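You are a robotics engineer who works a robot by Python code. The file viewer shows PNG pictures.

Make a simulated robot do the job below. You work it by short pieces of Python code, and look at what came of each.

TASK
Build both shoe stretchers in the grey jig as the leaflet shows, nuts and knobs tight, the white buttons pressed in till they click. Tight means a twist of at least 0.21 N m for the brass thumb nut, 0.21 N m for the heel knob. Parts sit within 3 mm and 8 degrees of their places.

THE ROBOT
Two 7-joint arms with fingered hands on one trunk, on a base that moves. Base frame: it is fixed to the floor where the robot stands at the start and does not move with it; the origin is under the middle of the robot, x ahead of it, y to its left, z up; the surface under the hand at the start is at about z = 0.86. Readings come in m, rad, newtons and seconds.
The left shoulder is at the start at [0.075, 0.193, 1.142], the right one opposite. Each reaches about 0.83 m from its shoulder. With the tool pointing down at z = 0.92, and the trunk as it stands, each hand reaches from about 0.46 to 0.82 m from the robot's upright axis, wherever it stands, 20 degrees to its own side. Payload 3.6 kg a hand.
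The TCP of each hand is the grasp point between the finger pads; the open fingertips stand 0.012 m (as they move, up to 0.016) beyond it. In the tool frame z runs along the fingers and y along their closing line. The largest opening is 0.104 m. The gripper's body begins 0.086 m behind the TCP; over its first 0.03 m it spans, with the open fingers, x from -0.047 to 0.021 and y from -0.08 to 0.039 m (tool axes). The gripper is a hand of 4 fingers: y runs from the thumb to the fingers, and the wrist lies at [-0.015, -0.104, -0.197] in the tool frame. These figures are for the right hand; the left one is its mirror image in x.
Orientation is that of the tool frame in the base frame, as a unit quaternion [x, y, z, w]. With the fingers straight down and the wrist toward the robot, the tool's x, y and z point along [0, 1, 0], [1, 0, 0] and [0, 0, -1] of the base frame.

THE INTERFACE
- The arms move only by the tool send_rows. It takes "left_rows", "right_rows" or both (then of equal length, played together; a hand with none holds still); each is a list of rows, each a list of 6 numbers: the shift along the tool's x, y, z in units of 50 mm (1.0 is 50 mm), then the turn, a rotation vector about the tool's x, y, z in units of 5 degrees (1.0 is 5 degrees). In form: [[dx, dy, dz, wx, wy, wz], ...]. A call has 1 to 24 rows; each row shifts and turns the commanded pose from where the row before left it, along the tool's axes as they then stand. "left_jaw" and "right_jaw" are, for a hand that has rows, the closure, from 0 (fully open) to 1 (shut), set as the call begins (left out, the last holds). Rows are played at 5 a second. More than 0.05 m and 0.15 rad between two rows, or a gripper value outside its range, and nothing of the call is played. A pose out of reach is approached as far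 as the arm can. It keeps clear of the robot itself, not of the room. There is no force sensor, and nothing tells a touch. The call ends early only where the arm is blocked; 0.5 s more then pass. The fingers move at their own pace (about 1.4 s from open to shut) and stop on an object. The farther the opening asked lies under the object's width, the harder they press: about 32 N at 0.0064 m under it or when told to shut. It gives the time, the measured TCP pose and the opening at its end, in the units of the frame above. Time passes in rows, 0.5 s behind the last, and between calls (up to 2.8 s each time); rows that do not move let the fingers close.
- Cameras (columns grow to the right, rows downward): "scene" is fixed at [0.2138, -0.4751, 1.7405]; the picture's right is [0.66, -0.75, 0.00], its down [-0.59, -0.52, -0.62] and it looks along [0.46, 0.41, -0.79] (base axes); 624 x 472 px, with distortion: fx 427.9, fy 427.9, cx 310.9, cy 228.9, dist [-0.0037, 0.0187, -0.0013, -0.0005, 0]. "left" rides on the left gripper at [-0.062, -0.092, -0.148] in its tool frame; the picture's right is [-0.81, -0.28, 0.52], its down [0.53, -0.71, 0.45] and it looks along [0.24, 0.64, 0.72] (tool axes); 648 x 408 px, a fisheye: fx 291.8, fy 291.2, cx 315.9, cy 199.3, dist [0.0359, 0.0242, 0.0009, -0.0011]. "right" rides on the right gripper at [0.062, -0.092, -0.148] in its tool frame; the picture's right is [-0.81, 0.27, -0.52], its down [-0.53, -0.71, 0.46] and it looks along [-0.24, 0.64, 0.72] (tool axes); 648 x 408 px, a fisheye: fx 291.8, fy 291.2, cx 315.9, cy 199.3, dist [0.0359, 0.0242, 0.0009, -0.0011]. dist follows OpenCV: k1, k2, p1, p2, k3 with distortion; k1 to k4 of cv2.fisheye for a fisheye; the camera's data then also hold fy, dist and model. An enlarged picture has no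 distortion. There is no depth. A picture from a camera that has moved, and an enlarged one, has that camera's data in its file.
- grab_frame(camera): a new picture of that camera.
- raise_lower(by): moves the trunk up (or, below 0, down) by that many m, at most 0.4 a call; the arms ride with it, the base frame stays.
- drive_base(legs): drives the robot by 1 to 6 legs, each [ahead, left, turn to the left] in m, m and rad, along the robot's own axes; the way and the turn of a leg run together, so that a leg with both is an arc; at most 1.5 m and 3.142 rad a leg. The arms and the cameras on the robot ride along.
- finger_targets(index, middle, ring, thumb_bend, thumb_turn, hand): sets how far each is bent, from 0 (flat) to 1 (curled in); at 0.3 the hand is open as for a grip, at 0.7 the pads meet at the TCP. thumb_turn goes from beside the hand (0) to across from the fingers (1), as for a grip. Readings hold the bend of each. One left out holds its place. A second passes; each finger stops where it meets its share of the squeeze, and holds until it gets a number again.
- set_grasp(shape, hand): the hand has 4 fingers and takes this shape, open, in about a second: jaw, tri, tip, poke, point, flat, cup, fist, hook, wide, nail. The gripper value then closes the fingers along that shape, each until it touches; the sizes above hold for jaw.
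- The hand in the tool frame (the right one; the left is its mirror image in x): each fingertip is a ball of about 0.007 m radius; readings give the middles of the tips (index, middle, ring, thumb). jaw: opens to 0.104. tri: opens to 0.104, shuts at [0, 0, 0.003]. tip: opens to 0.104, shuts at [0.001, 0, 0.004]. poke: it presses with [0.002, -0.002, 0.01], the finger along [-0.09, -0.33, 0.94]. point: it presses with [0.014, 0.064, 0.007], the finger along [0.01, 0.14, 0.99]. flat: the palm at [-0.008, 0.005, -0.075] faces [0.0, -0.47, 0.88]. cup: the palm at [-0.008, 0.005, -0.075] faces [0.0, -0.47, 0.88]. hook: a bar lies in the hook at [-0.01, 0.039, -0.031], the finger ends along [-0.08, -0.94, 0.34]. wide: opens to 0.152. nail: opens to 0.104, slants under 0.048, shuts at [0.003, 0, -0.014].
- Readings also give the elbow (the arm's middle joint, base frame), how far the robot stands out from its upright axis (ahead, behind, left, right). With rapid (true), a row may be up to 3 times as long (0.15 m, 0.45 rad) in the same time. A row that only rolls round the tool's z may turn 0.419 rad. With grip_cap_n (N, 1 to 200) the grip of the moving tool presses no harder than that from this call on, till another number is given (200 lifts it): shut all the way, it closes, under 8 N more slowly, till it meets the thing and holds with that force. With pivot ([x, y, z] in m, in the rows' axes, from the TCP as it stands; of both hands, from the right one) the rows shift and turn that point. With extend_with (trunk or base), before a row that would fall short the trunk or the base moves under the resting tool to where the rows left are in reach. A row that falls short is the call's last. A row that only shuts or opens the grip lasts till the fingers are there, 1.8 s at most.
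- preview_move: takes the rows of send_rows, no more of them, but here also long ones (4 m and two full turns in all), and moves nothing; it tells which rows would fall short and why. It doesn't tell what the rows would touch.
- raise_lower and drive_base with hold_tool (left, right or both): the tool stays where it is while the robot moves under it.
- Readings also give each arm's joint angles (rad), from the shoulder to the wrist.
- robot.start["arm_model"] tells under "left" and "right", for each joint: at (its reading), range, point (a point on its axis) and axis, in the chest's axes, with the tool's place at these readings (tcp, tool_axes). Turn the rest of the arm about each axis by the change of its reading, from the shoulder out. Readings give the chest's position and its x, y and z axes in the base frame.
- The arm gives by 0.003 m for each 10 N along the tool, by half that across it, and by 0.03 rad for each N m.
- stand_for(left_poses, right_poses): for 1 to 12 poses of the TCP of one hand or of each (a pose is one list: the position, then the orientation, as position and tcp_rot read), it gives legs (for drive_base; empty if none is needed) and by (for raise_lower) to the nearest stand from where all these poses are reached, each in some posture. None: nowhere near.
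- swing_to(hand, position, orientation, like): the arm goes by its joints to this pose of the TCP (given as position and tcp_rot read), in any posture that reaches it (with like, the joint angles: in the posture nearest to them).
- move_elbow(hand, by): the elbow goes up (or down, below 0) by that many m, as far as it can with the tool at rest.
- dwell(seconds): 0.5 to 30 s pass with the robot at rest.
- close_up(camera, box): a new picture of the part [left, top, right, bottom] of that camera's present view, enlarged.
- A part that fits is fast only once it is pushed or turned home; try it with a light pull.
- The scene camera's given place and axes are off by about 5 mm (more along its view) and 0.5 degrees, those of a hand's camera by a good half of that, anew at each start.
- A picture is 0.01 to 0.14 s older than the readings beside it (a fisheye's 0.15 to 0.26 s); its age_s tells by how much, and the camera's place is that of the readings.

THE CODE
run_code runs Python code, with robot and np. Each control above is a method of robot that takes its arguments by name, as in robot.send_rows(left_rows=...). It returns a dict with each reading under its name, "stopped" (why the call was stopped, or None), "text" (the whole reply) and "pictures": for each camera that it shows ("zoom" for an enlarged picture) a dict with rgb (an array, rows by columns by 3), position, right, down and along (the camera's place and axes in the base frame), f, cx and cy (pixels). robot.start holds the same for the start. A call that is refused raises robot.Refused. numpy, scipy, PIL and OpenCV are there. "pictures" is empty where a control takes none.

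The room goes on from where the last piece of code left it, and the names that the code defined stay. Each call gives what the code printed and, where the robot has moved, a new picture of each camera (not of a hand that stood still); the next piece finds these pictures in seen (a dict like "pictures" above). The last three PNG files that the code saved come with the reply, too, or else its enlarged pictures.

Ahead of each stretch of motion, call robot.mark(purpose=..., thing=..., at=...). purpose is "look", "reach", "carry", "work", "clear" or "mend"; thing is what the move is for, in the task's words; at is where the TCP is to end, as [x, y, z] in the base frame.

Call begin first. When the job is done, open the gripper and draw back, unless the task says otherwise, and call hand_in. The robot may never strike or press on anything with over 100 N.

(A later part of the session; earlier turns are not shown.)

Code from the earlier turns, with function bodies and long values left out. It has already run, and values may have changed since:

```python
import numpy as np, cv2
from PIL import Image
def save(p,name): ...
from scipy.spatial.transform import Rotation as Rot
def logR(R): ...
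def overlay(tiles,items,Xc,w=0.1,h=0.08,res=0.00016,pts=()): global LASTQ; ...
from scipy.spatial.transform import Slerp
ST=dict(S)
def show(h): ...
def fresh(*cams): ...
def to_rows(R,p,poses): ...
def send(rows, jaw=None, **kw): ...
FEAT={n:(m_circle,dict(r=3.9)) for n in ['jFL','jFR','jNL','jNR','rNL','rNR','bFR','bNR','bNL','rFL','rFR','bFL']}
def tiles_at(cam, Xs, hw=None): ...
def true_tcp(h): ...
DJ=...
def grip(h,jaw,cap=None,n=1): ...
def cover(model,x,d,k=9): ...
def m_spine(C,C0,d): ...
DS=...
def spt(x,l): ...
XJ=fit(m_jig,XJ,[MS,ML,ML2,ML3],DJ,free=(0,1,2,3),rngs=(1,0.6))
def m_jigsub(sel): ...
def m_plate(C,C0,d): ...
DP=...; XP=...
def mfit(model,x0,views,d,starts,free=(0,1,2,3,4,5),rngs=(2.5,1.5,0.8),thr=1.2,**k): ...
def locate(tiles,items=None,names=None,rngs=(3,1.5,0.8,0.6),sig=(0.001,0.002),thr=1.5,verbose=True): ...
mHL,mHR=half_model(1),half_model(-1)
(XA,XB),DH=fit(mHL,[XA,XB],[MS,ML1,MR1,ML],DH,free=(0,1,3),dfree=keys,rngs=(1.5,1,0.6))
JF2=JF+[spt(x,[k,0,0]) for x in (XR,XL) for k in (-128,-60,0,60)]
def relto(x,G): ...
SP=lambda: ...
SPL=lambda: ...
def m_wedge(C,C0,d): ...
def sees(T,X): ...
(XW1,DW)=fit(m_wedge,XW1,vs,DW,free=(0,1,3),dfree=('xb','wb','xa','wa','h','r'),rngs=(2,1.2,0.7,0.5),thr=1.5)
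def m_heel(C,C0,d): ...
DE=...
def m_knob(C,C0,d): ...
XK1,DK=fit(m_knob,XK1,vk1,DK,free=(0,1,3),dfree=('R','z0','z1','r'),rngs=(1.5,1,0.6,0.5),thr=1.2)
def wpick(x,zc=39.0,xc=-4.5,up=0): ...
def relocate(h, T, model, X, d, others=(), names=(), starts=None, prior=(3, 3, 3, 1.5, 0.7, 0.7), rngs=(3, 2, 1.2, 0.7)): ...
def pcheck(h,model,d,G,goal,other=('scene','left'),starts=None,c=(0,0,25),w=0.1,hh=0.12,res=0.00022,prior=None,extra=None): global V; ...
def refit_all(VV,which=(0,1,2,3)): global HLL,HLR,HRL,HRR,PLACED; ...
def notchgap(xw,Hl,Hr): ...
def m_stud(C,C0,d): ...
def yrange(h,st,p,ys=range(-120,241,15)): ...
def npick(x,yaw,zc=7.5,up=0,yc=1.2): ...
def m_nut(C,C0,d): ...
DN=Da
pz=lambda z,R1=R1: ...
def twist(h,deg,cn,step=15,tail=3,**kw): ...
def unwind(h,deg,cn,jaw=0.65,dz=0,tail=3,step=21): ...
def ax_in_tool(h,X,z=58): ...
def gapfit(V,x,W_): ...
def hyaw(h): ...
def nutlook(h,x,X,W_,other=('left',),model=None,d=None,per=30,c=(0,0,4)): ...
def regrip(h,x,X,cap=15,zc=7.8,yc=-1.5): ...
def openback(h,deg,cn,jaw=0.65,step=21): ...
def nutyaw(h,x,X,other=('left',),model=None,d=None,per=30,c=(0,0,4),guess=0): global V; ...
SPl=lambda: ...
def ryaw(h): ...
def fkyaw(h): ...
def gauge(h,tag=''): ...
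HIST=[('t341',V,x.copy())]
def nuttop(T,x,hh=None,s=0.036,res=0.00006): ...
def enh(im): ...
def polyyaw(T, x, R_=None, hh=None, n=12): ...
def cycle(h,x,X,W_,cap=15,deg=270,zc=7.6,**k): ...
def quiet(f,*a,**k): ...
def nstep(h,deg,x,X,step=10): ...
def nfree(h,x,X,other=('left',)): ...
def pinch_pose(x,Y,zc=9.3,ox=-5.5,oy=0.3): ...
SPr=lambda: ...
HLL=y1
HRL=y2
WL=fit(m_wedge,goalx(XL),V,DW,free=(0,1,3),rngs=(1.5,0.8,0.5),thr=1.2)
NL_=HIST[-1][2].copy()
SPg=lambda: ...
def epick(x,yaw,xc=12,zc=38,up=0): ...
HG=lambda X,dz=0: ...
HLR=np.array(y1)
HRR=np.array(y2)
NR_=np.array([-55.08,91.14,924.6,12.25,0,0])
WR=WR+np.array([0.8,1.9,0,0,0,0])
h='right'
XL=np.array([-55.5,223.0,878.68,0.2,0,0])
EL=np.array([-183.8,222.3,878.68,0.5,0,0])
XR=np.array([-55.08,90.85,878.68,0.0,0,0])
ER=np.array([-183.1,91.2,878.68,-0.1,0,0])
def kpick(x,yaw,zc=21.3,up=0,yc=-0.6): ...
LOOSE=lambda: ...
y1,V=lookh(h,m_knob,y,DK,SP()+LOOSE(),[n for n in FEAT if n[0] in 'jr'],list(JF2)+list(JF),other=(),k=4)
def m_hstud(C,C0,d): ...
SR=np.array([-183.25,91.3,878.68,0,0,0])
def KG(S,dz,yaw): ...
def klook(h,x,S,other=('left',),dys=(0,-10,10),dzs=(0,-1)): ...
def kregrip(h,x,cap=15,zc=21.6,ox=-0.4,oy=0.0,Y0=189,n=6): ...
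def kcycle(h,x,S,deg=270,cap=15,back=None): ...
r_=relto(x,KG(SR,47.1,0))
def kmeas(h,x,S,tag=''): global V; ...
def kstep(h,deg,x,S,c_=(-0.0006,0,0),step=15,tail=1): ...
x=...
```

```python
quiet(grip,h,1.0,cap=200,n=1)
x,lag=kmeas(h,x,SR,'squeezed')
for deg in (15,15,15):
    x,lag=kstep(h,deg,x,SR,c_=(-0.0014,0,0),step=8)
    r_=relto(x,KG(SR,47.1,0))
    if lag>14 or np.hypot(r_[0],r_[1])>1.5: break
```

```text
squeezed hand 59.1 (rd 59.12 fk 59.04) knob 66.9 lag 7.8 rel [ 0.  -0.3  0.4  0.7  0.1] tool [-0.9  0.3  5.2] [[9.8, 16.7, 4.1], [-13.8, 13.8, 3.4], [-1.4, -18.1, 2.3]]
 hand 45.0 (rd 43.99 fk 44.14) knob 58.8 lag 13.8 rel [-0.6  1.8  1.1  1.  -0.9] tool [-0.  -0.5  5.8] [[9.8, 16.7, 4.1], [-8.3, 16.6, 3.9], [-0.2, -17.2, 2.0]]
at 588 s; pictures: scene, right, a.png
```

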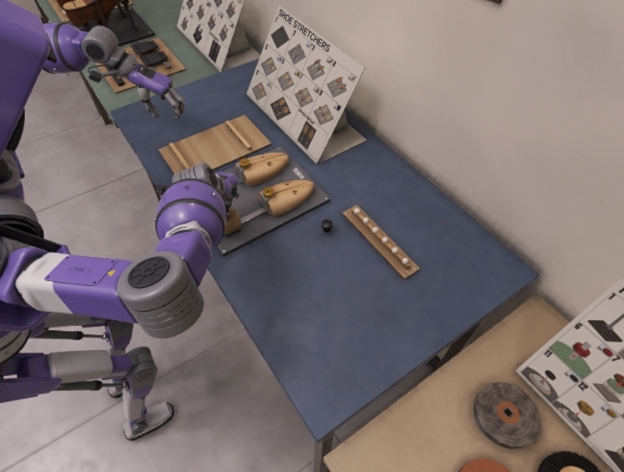

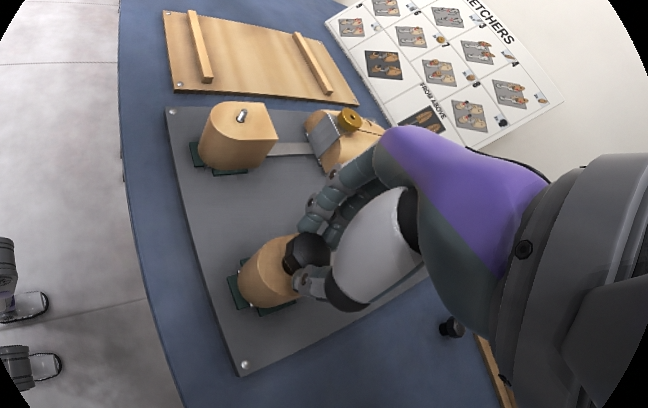

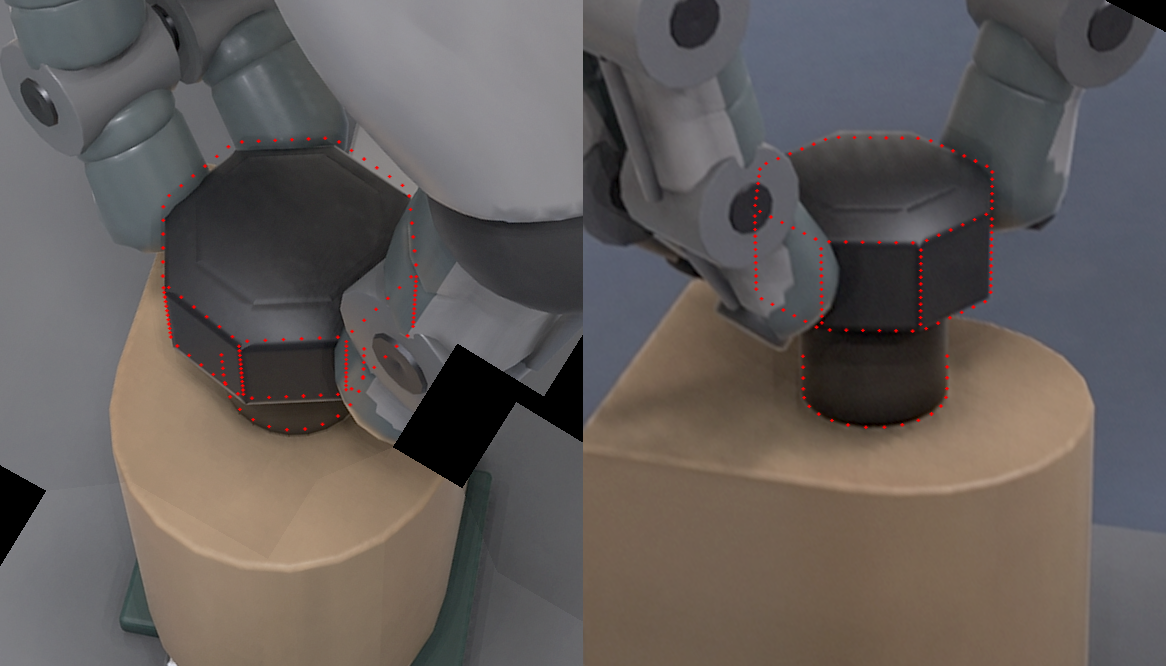

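```python
x,lag=kmeas(h,x,SR,'rest'); show(h)
xe=mfit(m_heel,ER,V,DE,[np.zeros(6),np.r_[0,0,0,0,0,-1.5]],rngs=(2.5,1.5,0.8)); print(relto(xe,ER))
save(np.hstack([overlay(v,[(m_knob,x,DK),(m_heel,xe,DE)],spt(x,[0,0,-10]),0.1,0.12,0.00016) for v in V]),'a.png')
```

```text
rest hand 45.1 (rd 43.99 fk 44.14) knob 59.2 lag 14.1 rel [-0.6  1.8  1.1  0.8 -0.6] tool [ 0.2 -0.5  6. ] [[9.8, 16.7, 4.1], [-8.3, 16.6, 3.9], [-0.2, -17.2, 2.0]]
right tcp [-181.    89.7  952.7] yaw,tilt,side [43.99  0.23 -0.4 ] w 0.0176 bend [0.62, 0.63, 1.0, 0.62, 1.0] q [2.574, 0.935, -2.101, 2.152, 1.398, -0.717, 0.541] t 588.3
fit [[-183.73, 91.4, 879.15, -1.36, -0.04, -1.95]] {} ['60/134 in, med 0.26', '86/138 in, med 0.15']
[-0.63  0.2   0.47 -1.26 -0.04 -1.95]
at 588 s; pictures: a.png
```

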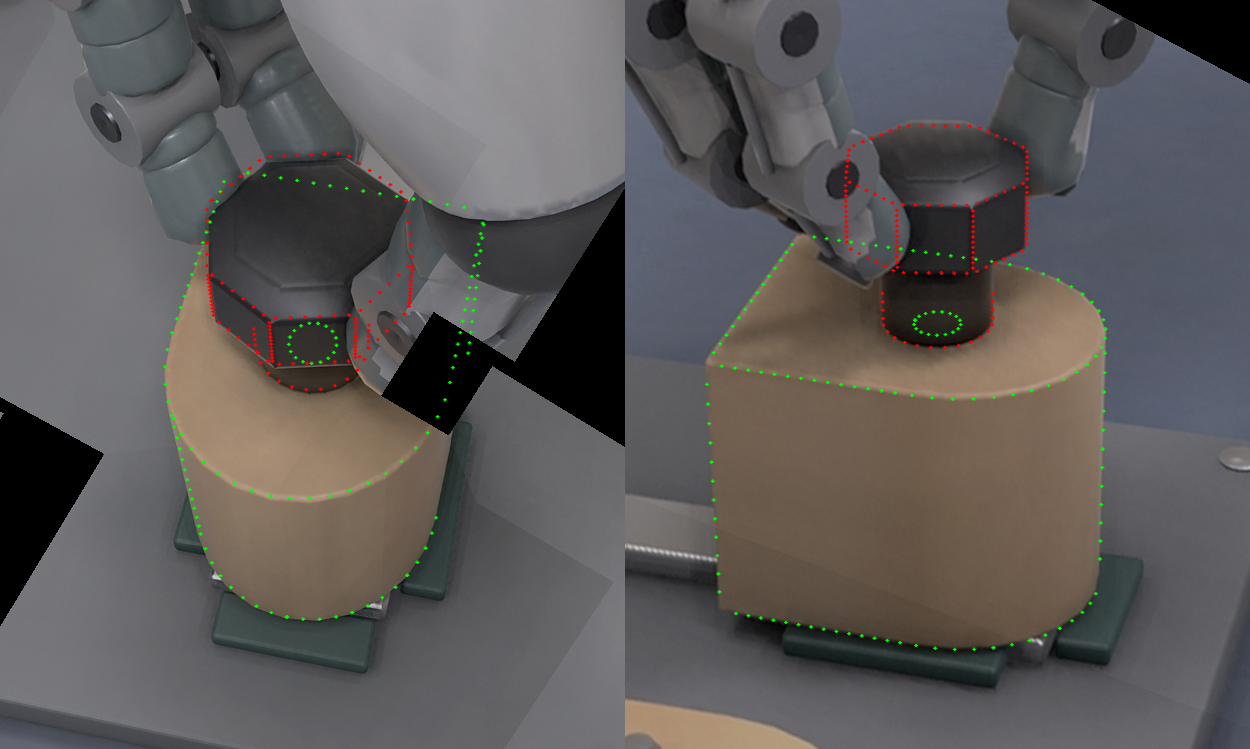

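```python
JS=lambda: [(m_plate,XP,DP),(m_jigsub(('R3','R5','R1','L1','L5','L4')),XJ,DJ)]
SLEFT=lambda: JS()+[(m_spine,XL,DS),(mHL,HLL,DH),(mHR,HRL,DH),(m_wedge,WL,DW),(m_nut,NL_,DN),(m_heel,EL,DE)]+LOOSE()
SRIGHT=lambda: JS()+[(m_spine,XR,DS),(mHL,HLR,DH),(mHR,HRR,DH),(m_wedge,WR,DW),(m_nut,NR_,DN),(m_heel,ER,DE)]+LOOSE()
KST=SLEFT
def kmeas(h,x,S,tag=''):
    global V
    fresh(h,'left'); pts=list(cover(m_knob,x,DK,4)); V=[]
    for cam in (h,'left'):
        T=tiles_at(cam,pts+list(JF2)+[spt(HG(X),[0,0,40]) for X in (XL,XR)]+[spt(X,[30,0,30]) for X in (XL,XR)]); locate(T,KST(),[n for n in FEAT if n[0] in 'jr'],rngs=(4,2.5,1.5,0.8,0.6),verbose=False); V.append(T)
    y=quiet(mfit,m_knob,x,V,DK,[np.r_[0,0,0,dy,0,0] for dy in (0,7,14,-6)],rngs=(2.5,1.5,1.0,0.6),thr=1.2,prior=[3,3,1,8,1.5,1.5])
    lag=(y[3]-hyaw(h)+15)%45-15; HIST.append((ST['time'],V[:2],y.copy()))
    print(tag,'hand %.2f (rd %.2f fk %.2f) knob %.1f lag %.1f'%(hyaw(h),ryaw(h),fkyaw(h),y[3],lag),'rel',np.round(relto(y,KG(S,47.1,0))[[0,1,2,4,5]],1),'tool',np.round(ax_in_tool(h,np.r_[y[:2],S[2:]],68)*1000,1),np.round(np.array(ST[h+'_fingertips'])[[0,1,3]]*1000,1).tolist())
    save(np.hstack([overlay(v,[(m_knob,y,DK)],spt(y,[0,0,8]),0.07,0.08,0.00012) for v in V]),'a.png')
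    return y,lag
x,lag=kmeas(h,x,SR,'loaded')
quiet(grip,h,0.64,n=2)
x,lag=kmeas(h,x,SR,'released')
```

```text
loaded hand 45.12 (rd 43.99 fk 44.14) knob 57.9 lag 12.8 rel [-0.6  1.9  1.2  1.4 -0.6] tool [ 1.9 -0.3  5.8] [[9.8, 16.7, 4.1], [-8.3, 16.6, 3.9], [-0.2, -17.2, 2.0]]
released hand 44.07 (rd 43.99 fk 44.04) knob 60.2 lag 16.2 rel [-0.4 -0.   0.6  0.2  0.3] tool [-1.6 -0.6  5.4] [[9.2, 27.0, 4.1], [-7.7, 25.7, 3.9], [-0.4, -27.0, 2.3]]
at 590 s; pictures: scene, right, a.png
```

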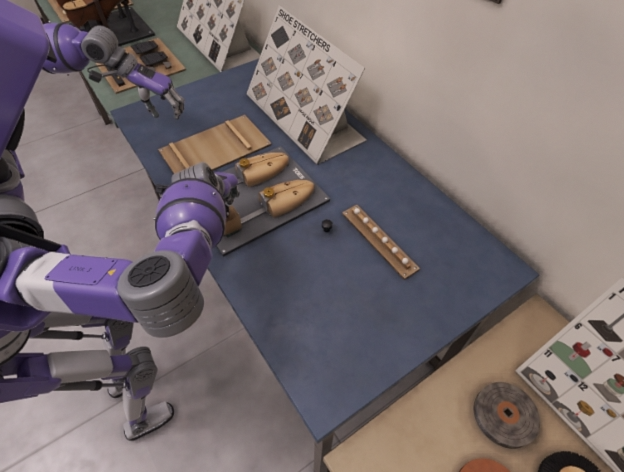

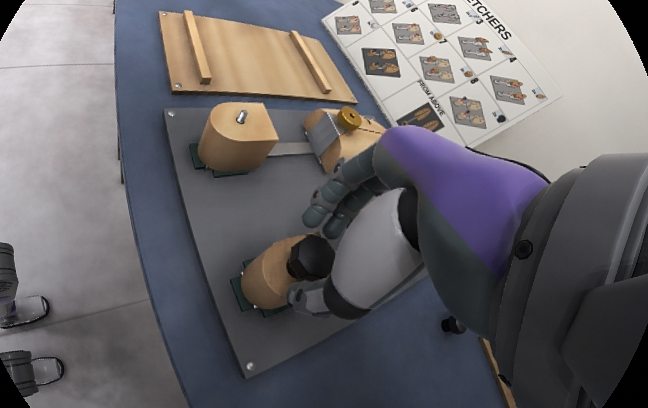

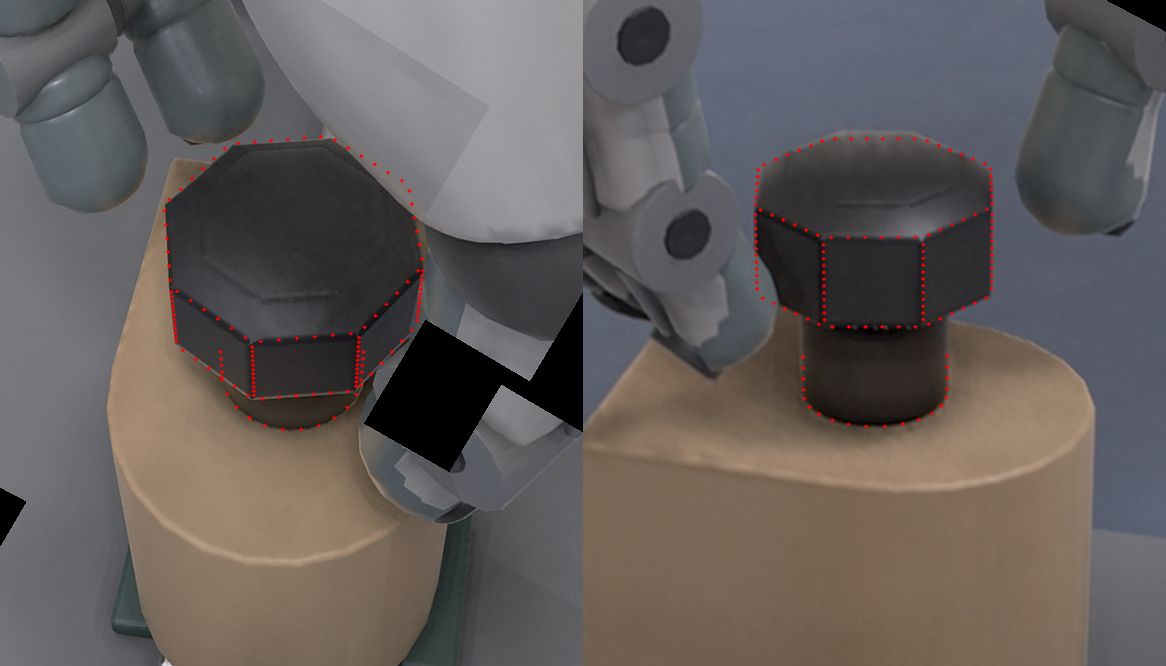

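```python
assert quiet(twist,h,-66,[-0.0016,-0.0006,0],step=18,tail=3)
x,lag=kmeas(h,x,SR,'back')
def kpinch(h,x,Y,ox=-3.3,oy=0.0,zc=21.5,cap=200):
    R,p=true_tcp(h); p1,R1=pinch_pose(x,Y,zc=zc,ox=ox,oy=oy); rows=to_rows(R,p,[(p1,R1)])
    print('corr',np.round(np.sum(rows,0)*[50,50,50,5,5,5],1))
    send({h:rows+[[0.]*6]*6},{h:1.0},grip_cap_n=cap); fresh(h)
kpinch(h,x,x[3]+45+5)
x,lag=kmeas(h,x,SR,'gripped')
```

```text
back hand 110.26 (rd 110.02 fk 110.19) knob 57.6 lag -7.6 rel [-0.3 -0.3  0.2 -0.8 -0.1] tool [-1.1 -1.   4.7] [[9.2, 27.0, 4.1], [-7.7, 25.7, 3.9], [-0.4, -27.0, 2.3]]
corr [ 2.2 -0.9  0.3  0.1  0.1  2.6]
gripped hand 107.70 (rd 107.49 fk 107.48) knob 59.8 lag -2.9 rel [-0.2 -1.4  0.2 -0.7 -1.3] tool [-4.5 -0.6  3.4] [[10.4, 14.8, 2.8], [-8.3, 19.1, 3.8], [1.4, -17.6, 1.9]]
at 593 s; pictures: scene, right, a.png
```

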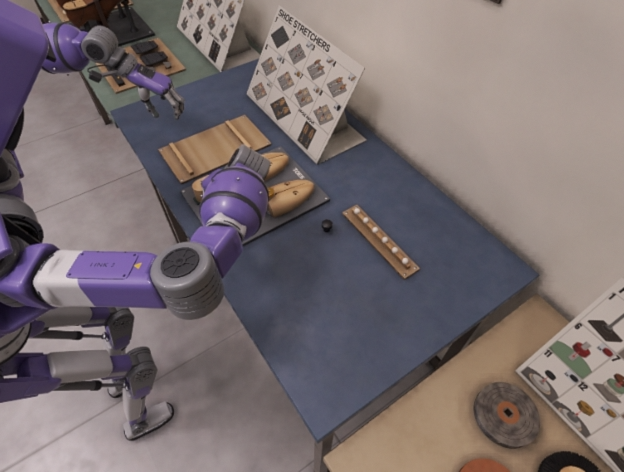

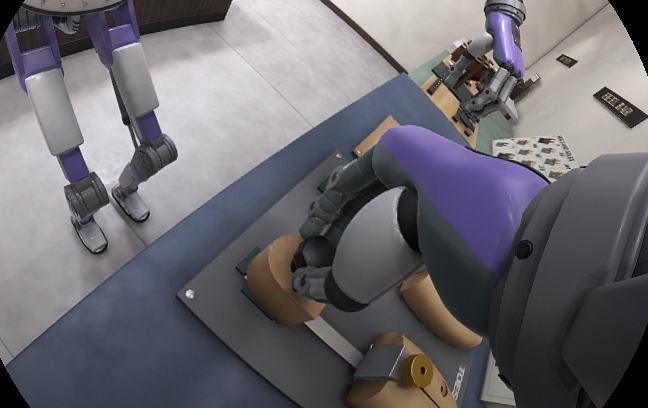

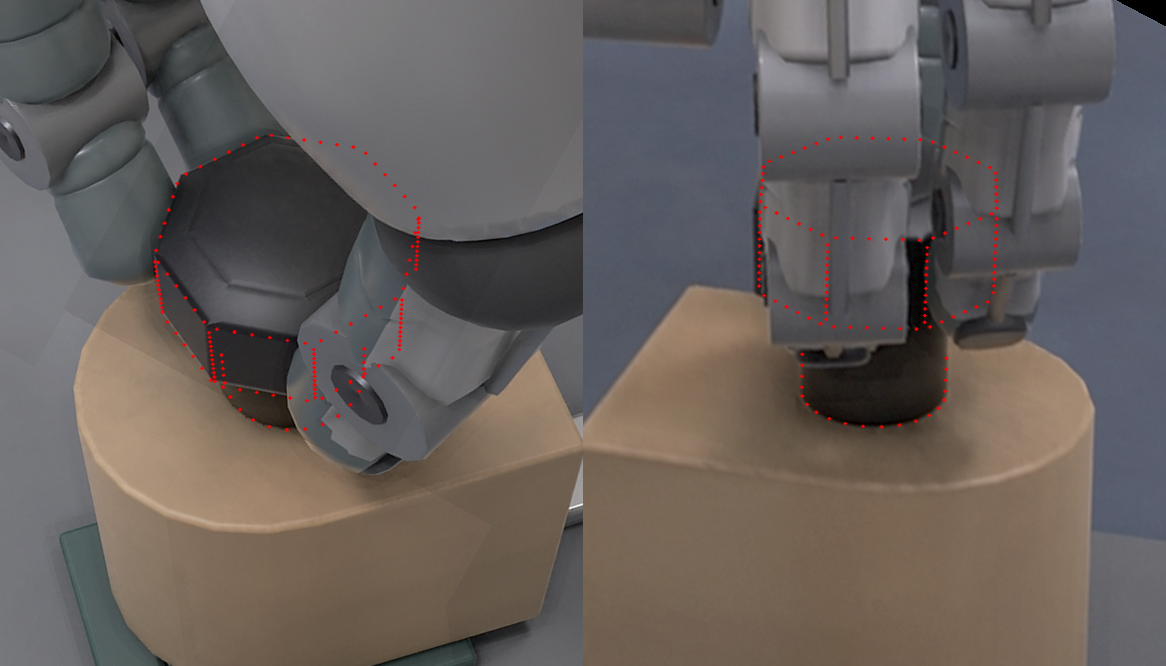

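```python
x,lag=kstep(h,20,x,SR,c_=(-0.0038,-0.0004,0),step=8,tail=3)
```

```text
hand 87.55 (rd 87.61 fk 87.55) knob 47.5 lag 4.9 rel [ 0.5 -0.9  0.2  0.  -1.2] tool [-6.1  0.1  4.3] [[8.7, 13.1, 4.7], [-6.9, 19.4, 3.2], [-1.6, -18.5, 3.3]]
at 595 s; pictures: scene, right, a.png
```

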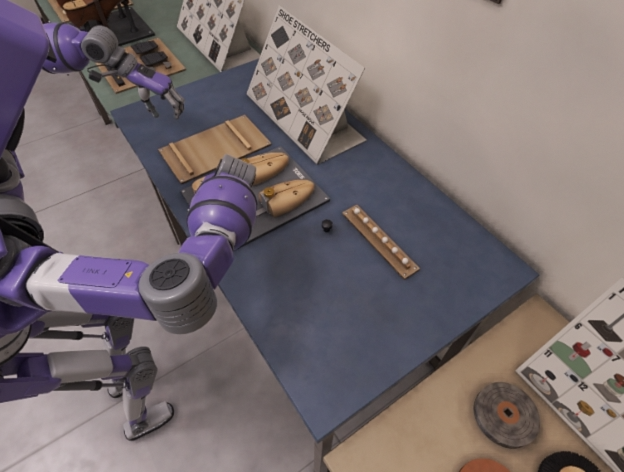

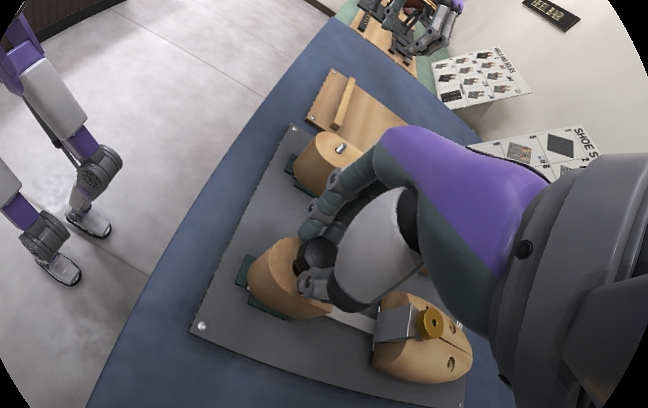

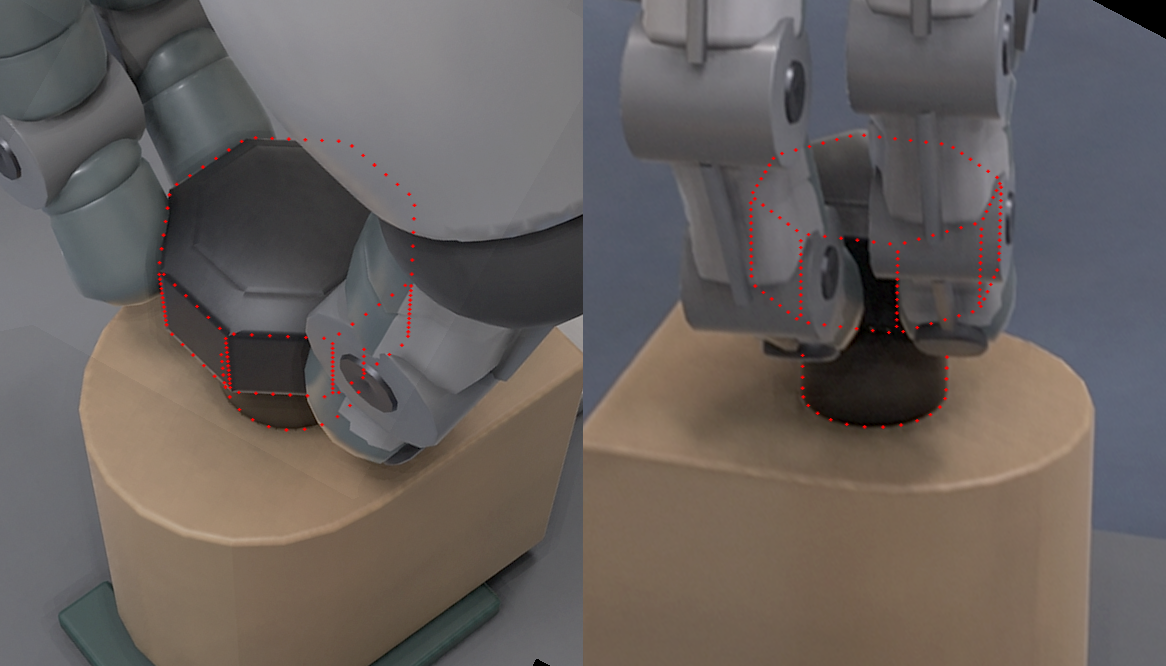

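```python
x,lag=kstep(h,20,x,SR,c_=(-0.0052,0.0,0),step=8,tail=3)
```

```text
hand 67.72 (rd 67.67 fk 67.53) knob 26.1 lag 3.4 rel [ 0.2 -0.6  0.3  0.9 -0.4] tool [-4.3 -0.1  4.6] [[11.0, 13.2, 2.0], [-11.7, 18.1, 4.2], [-0.1, -18.1, 3.1]]
at 596 s; pictures: scene, right, a.png
```

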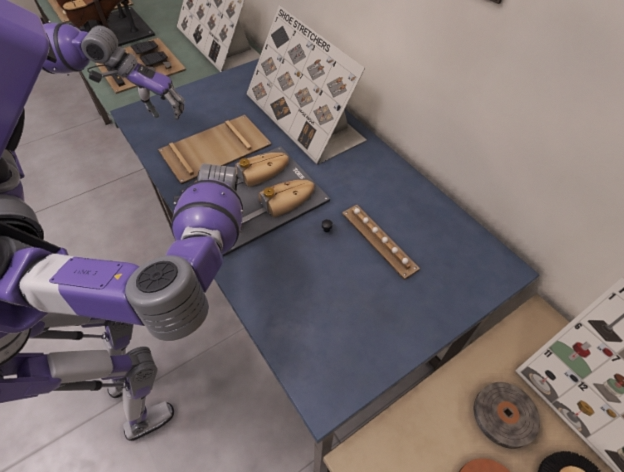

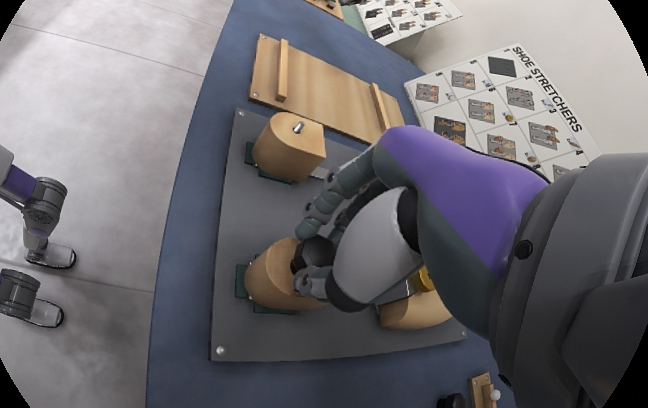

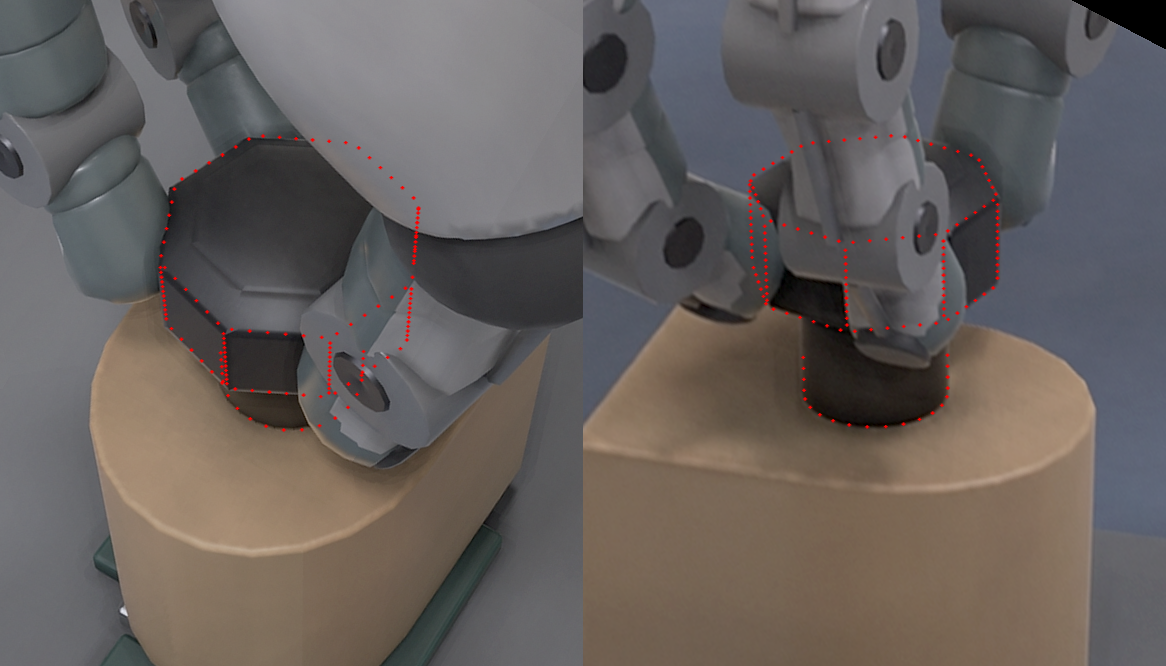

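```python
cmd=67.6
for deg in (25,25,25):
    cx=ax_in_tool(h,SR,68)
    x,lag=kstep(h,deg,x,SR,c_=(float(np.clip(cx[0],-0.0055,-0.002)),float(np.clip(cx[1],-0.001,0.001)),0),step=8,tail=3); cmd-=deg
    r_=relto(x,KG(SR,47.1,0)); print('wrist lag',round(hyaw(h)-cmd,2),round(ryaw(h)-cmd,2),round(fkyaw(h)-cmd,2))
    if lag>8.5 or np.hypot(r_[0],r_[1])>1.6 or ryaw(h)-cmd>0.4: break
```

```text
hand 42.58 (rd 42.81 fk 42.77) knob 15.2 lag 17.6 rel [ 0.1  0.6  0.9  0.2 -0.5] tool [-3.3 -0.3  4.7] [[7.2, 13.5, 3.1], [-11.9, 18.5, 2.7], [-5.3, -18.7, 1.5]]
wrist lag -0.02 0.21 0.17
at 598 s; pictures: scene, right, a.png
```

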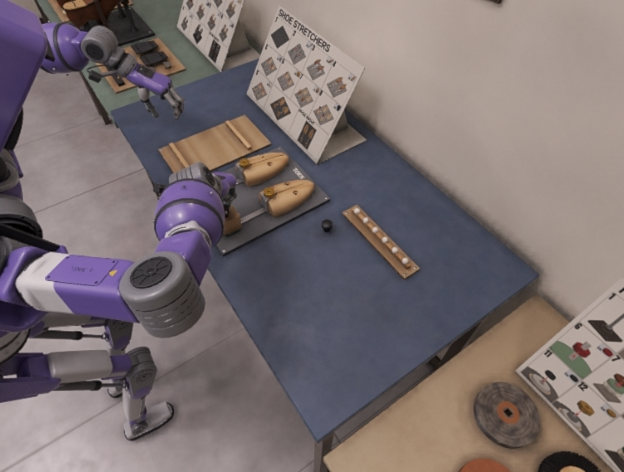

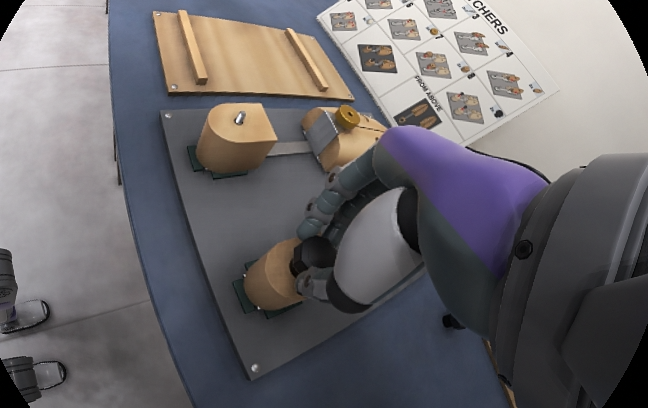

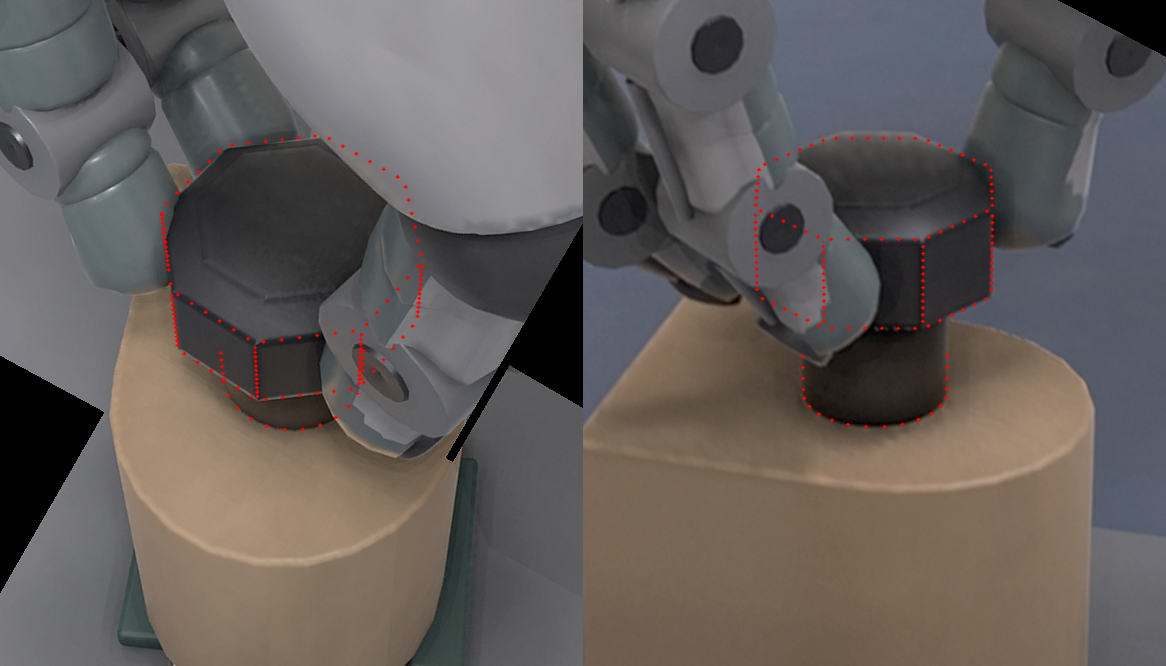

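```python
print('loaded',hyaw(h),ryaw(h),fkyaw(h))
Yn=x[3]+180+3
back=Yn-hyaw(h); print(back)
assert quiet(openback,h,back,[-0.003,-0.0003,0],jaw=0.62,step=21)
x,lag=kmeas(h,x,SR,'back')
```

```text
loaded 42.57782606566519 42.80662256295535 42.77428015773231
155.59482206092505
back hand -161.86 (rd -162.04 fk -161.97) knob 16.7 lag -1.4 rel [ 0.  -0.1  0.5  0.4  0.2] tool [-3.1 -0.6  4.7] [[8.0, 27.3, 3.8], [-9.7, 27.5, 4.3], [-1.4, -27.9, 3.5]]
at 602 s; pictures: scene, right, a.png
```

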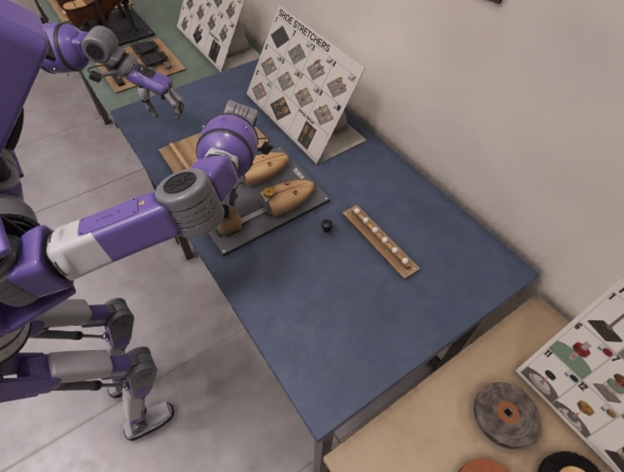

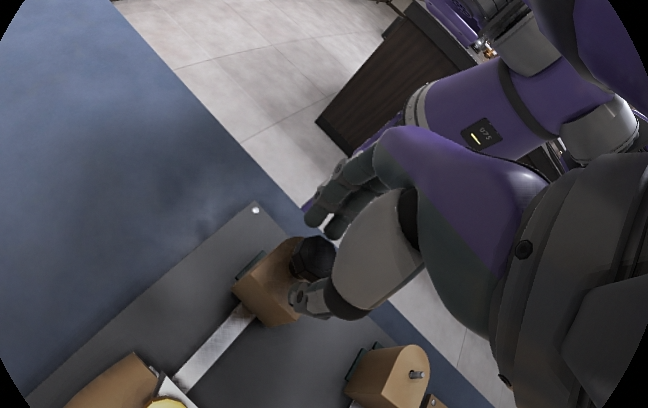

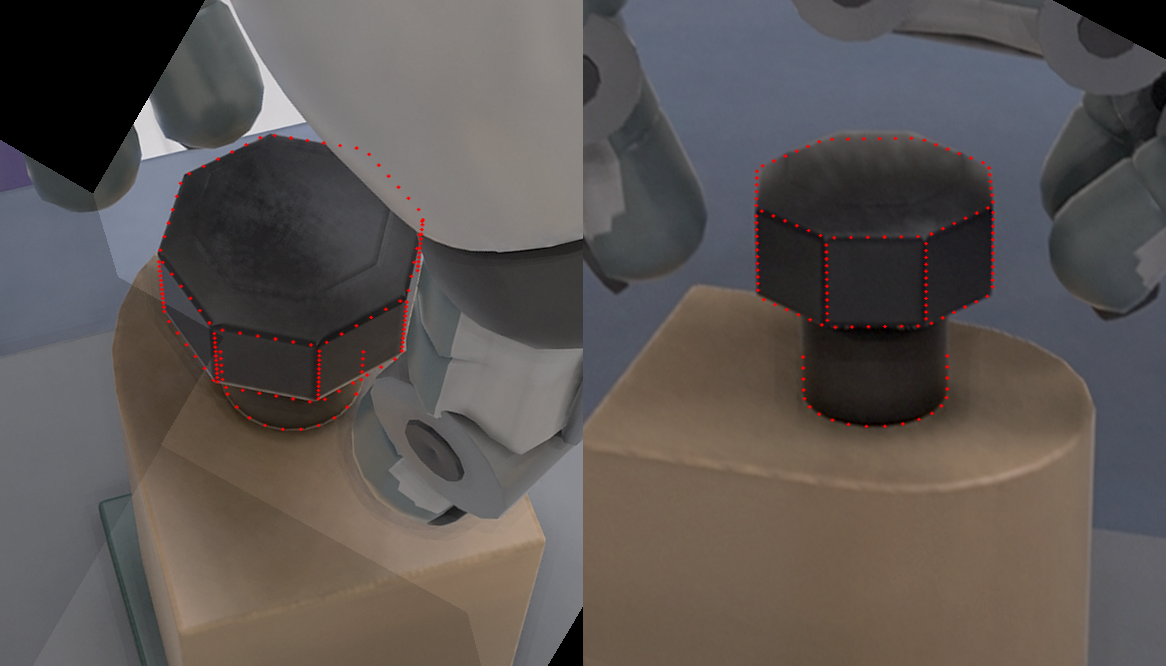

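```python
kpinch(h,x,x[3]+180+5,ox=-3.0,oy=-0.3)
x,lag=kmeas(h,x,SR,'gripped')
base0=np.array([hyaw(h),ryaw(h),fkyaw(h)]); tot=0
def tight_steps(h,x,S,degs,lagmax=12):
    global tot
    for deg in degs:
        cx=ax_in_tool(h,S,68)
        x,lag=kstep(h,deg,x,S,c_=(float(np.clip(cx[0],-0.0055,-0.002)),float(np.clip(cx[1],-0.001,0.001)),0),step=8,tail=3); tot+=deg
        wl=(np.array([hyaw(h),ryaw(h),fkyaw(h)])-base0+tot+180)%360-180
        r_=relto(x,KG(S,47.1,0)); print('   wrist lag',np.round(wl,2))
        if lag>lagmax or np.hypot(r_[0],r_[1])>1.8 or wl.mean()>0.6: break
    return x,lag
x,lag=tight_steps(h,x,SR,(15,15,15,15),lagmax=9)
```

```text
corr [-0.1 -0.4 -0.   0.2 -0.1 -3.6]
gripped hand -158.58 (rd -158.63 fk -158.62) knob 13.6 lag -7.8 rel [-0.2 -0.5  0.3 -0.2 -0.2] tool [-5.1  0.6  4.3] [[8.7, 14.9, 4.3], [-13.8, 16.2, 3.6], [-2.3, -17.9, 3.0]]
 hand -173.23 (rd -173.30 fk -173.16) knob 13.0 lag 6.2 rel [-0.7  1.3  1.   0.4 -1.3] tool [-6.3 -0.   4.2] [[9.3, 11.2, 3.1], [-16.7, 16.0, 2.6], [-5.9, -18.5, 1.8]]
   wrist lag [0.35 0.33 0.46]
 hand 171.85 (rd 171.81 fk 171.79) knob 13.5 lag 21.6 rel [-0.5  2.1  1.4  0.5 -2.6] tool [-6.3 -0.2  4.8] [[9.0, 9.9, 3.5], [-6.0, 18.8, 4.6], [-8.0, -19.3, 2.5]]
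   wrist lag [0.43 0.44 0.41]
at 606 s; pictures: scene, right, a.png
```

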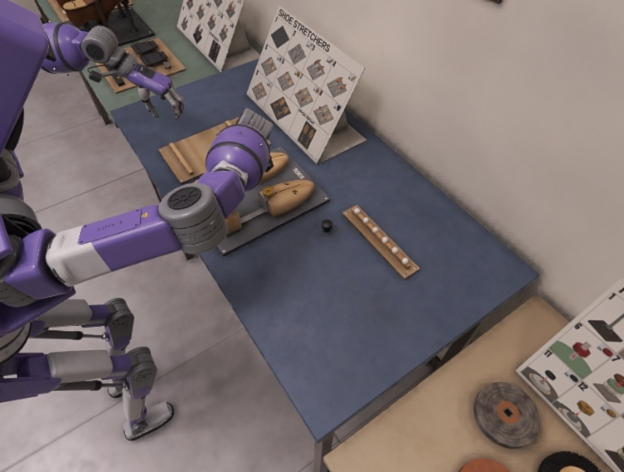

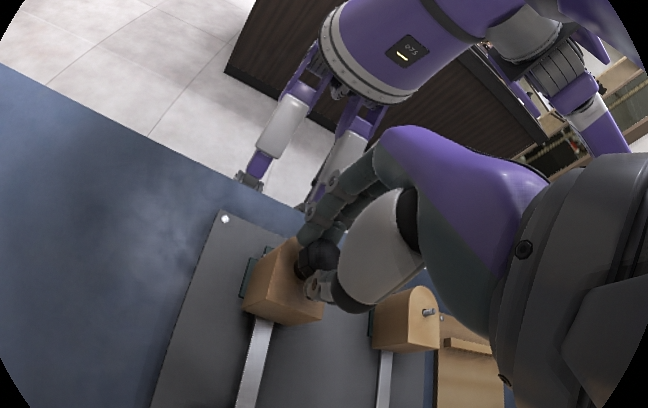

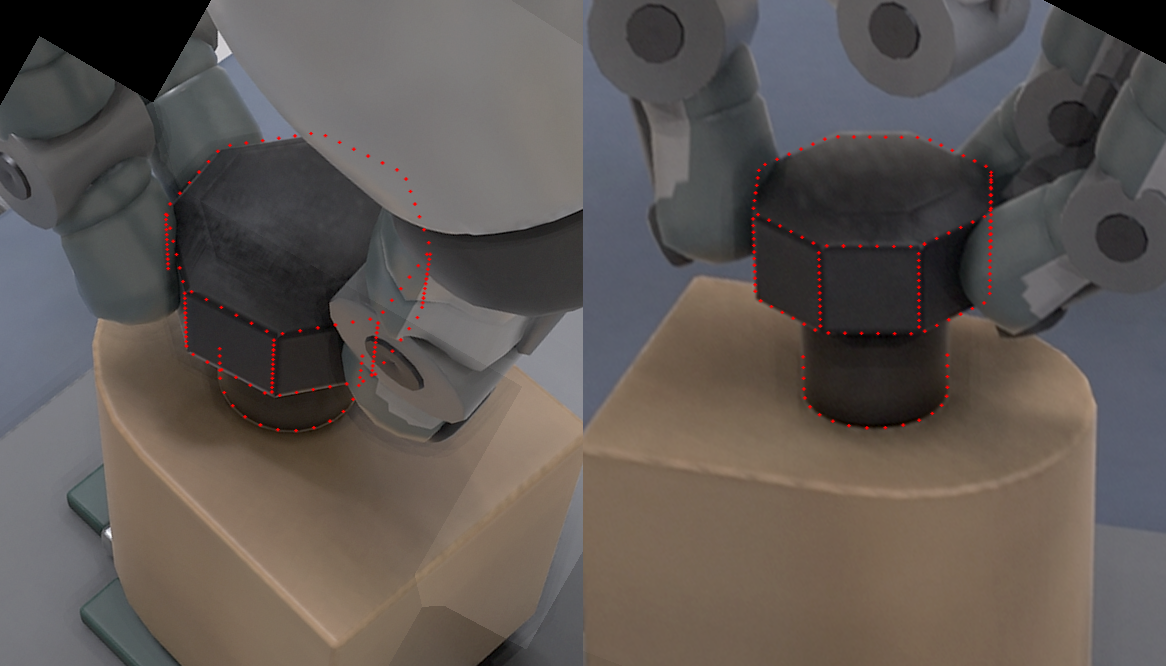

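```python
L0=np.array([hyaw(h),ryaw(h),fkyaw(h)]); q0_=np.array(ST[h+'_joint angles']); Rl,pl=true_tcp(h)
quiet(grip,h,0.60,n=3)
x,lag=kmeas(h,x,SR,'released')
L1=np.array([hyaw(h),ryaw(h),fkyaw(h)]); print('spring',np.round(L0-L1,2),'Nm',np.round(np.radians(L0-L1)/0.03,2)); print(np.round(q0_-np.array(ST[h+'_joint angles']),4))
R_,p_=true_tcp(h); print('rot in tool',np.round(np.degrees(logR(R_.T@Rl)),2),'shift',np.round(R_.T@(pl-p_)*1000,2))
```

```text
released hand 171.47 (rd 171.40 fk 171.47) knob 13.5 lag 22.0 rel [-0.5 -0.3  0.5 -0.  -0. ] tool [-3.1 -0.4  5.5] [[8.3, 28.4, 3.5], [-8.1, 28.2, 4.2], [-1.3, -29.7, 3.3]]
spring [0.38 0.41 0.33] Nm [0.22 0.24 0.19]
[-0.002 -0.002 -0.001 -0.002 -0.002 -0.003 -0.005]
rot in tool [-0.14  0.16 -0.38] shift [0.79 0.13 0.7 ]
at 608 s; pictures: scene, right, a.png
```

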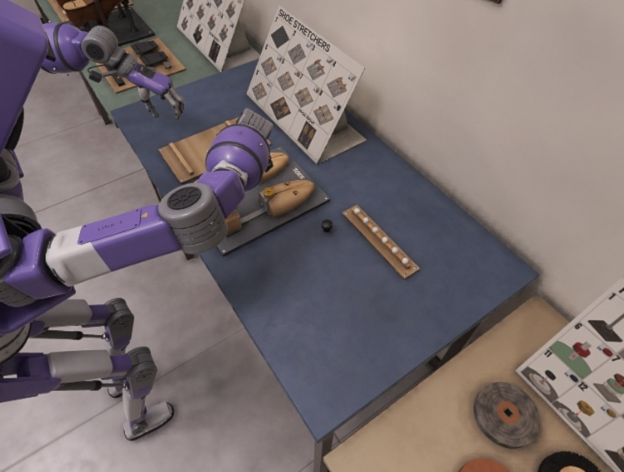

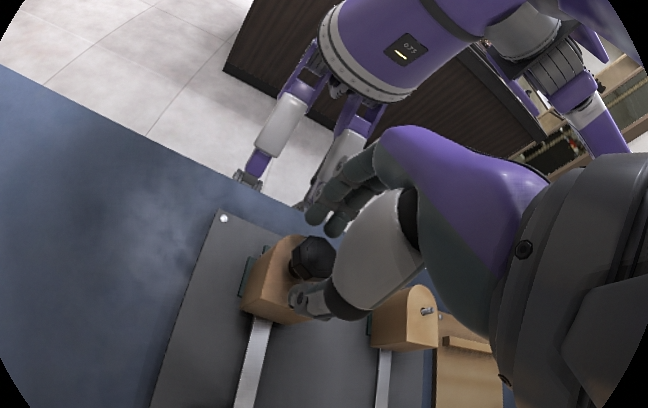

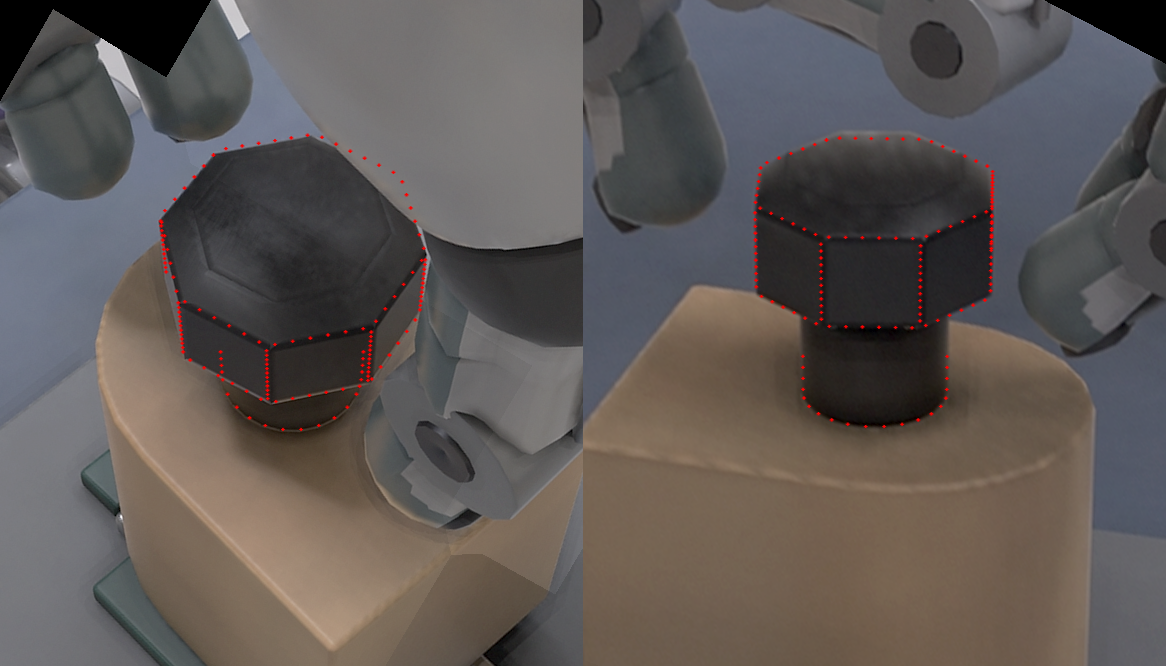

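```python
assert quiet(twist,h,hyaw(h)-108.5,[-0.003,-0.0004,0],step=18,tail=3)
x,lag=kmeas(h,x,SR,'turned')
free0=np.array([hyaw(h),ryaw(h),fkyaw(h)])
kpinch(h,x,hyaw(h),ox=-2.7,oy=-0.3)
x,lag=kmeas(h,x,SR,'gripped')
base0=free0; tot=0
x,lag=tight_steps(h,x,SR,(20,10),lagmax=20)
```

```text
turned hand 108.68 (rd 108.53 fk 108.46) knob 13.5 lag -5.1 rel [-0.4 -0.6  0.3 -0.6 -0.7] tool [-3.2 -1.4  3.6] [[8.3, 28.4, 3.5], [-8.1, 28.2, 4.2], [-1.3, -29.7, 3.3]]
corr [-0.6 -1.1 -1.  -0.1  0.3  0. ]
gripped hand 108.61 (rd 108.53 fk 108.62) knob 13.4 lag -5.2 rel [-0.1 -1.6 -0.1 -0.2 -2.9] tool [-3.2 -0.7  4.3] [[9.5, 17.0, 2.7], [-9.7, 18.7, 3.5], [-0.4, -18.3, 3.3]]
 hand 89.34 (rd 89.34 fk 89.32) knob 8.7 lag 9.3 rel [ 0.2 -0.2  0.4  0.7 -1.4] tool [-5.7  0.7  5.4] [[8.7, 14.0, 3.4], [-7.0, 20.6, 3.8], [-6.1, -17.6, 2.0]]
   wrist lag [0.66 0.81 0.86]
at 613 s; pictures: scene, right, a.png
```

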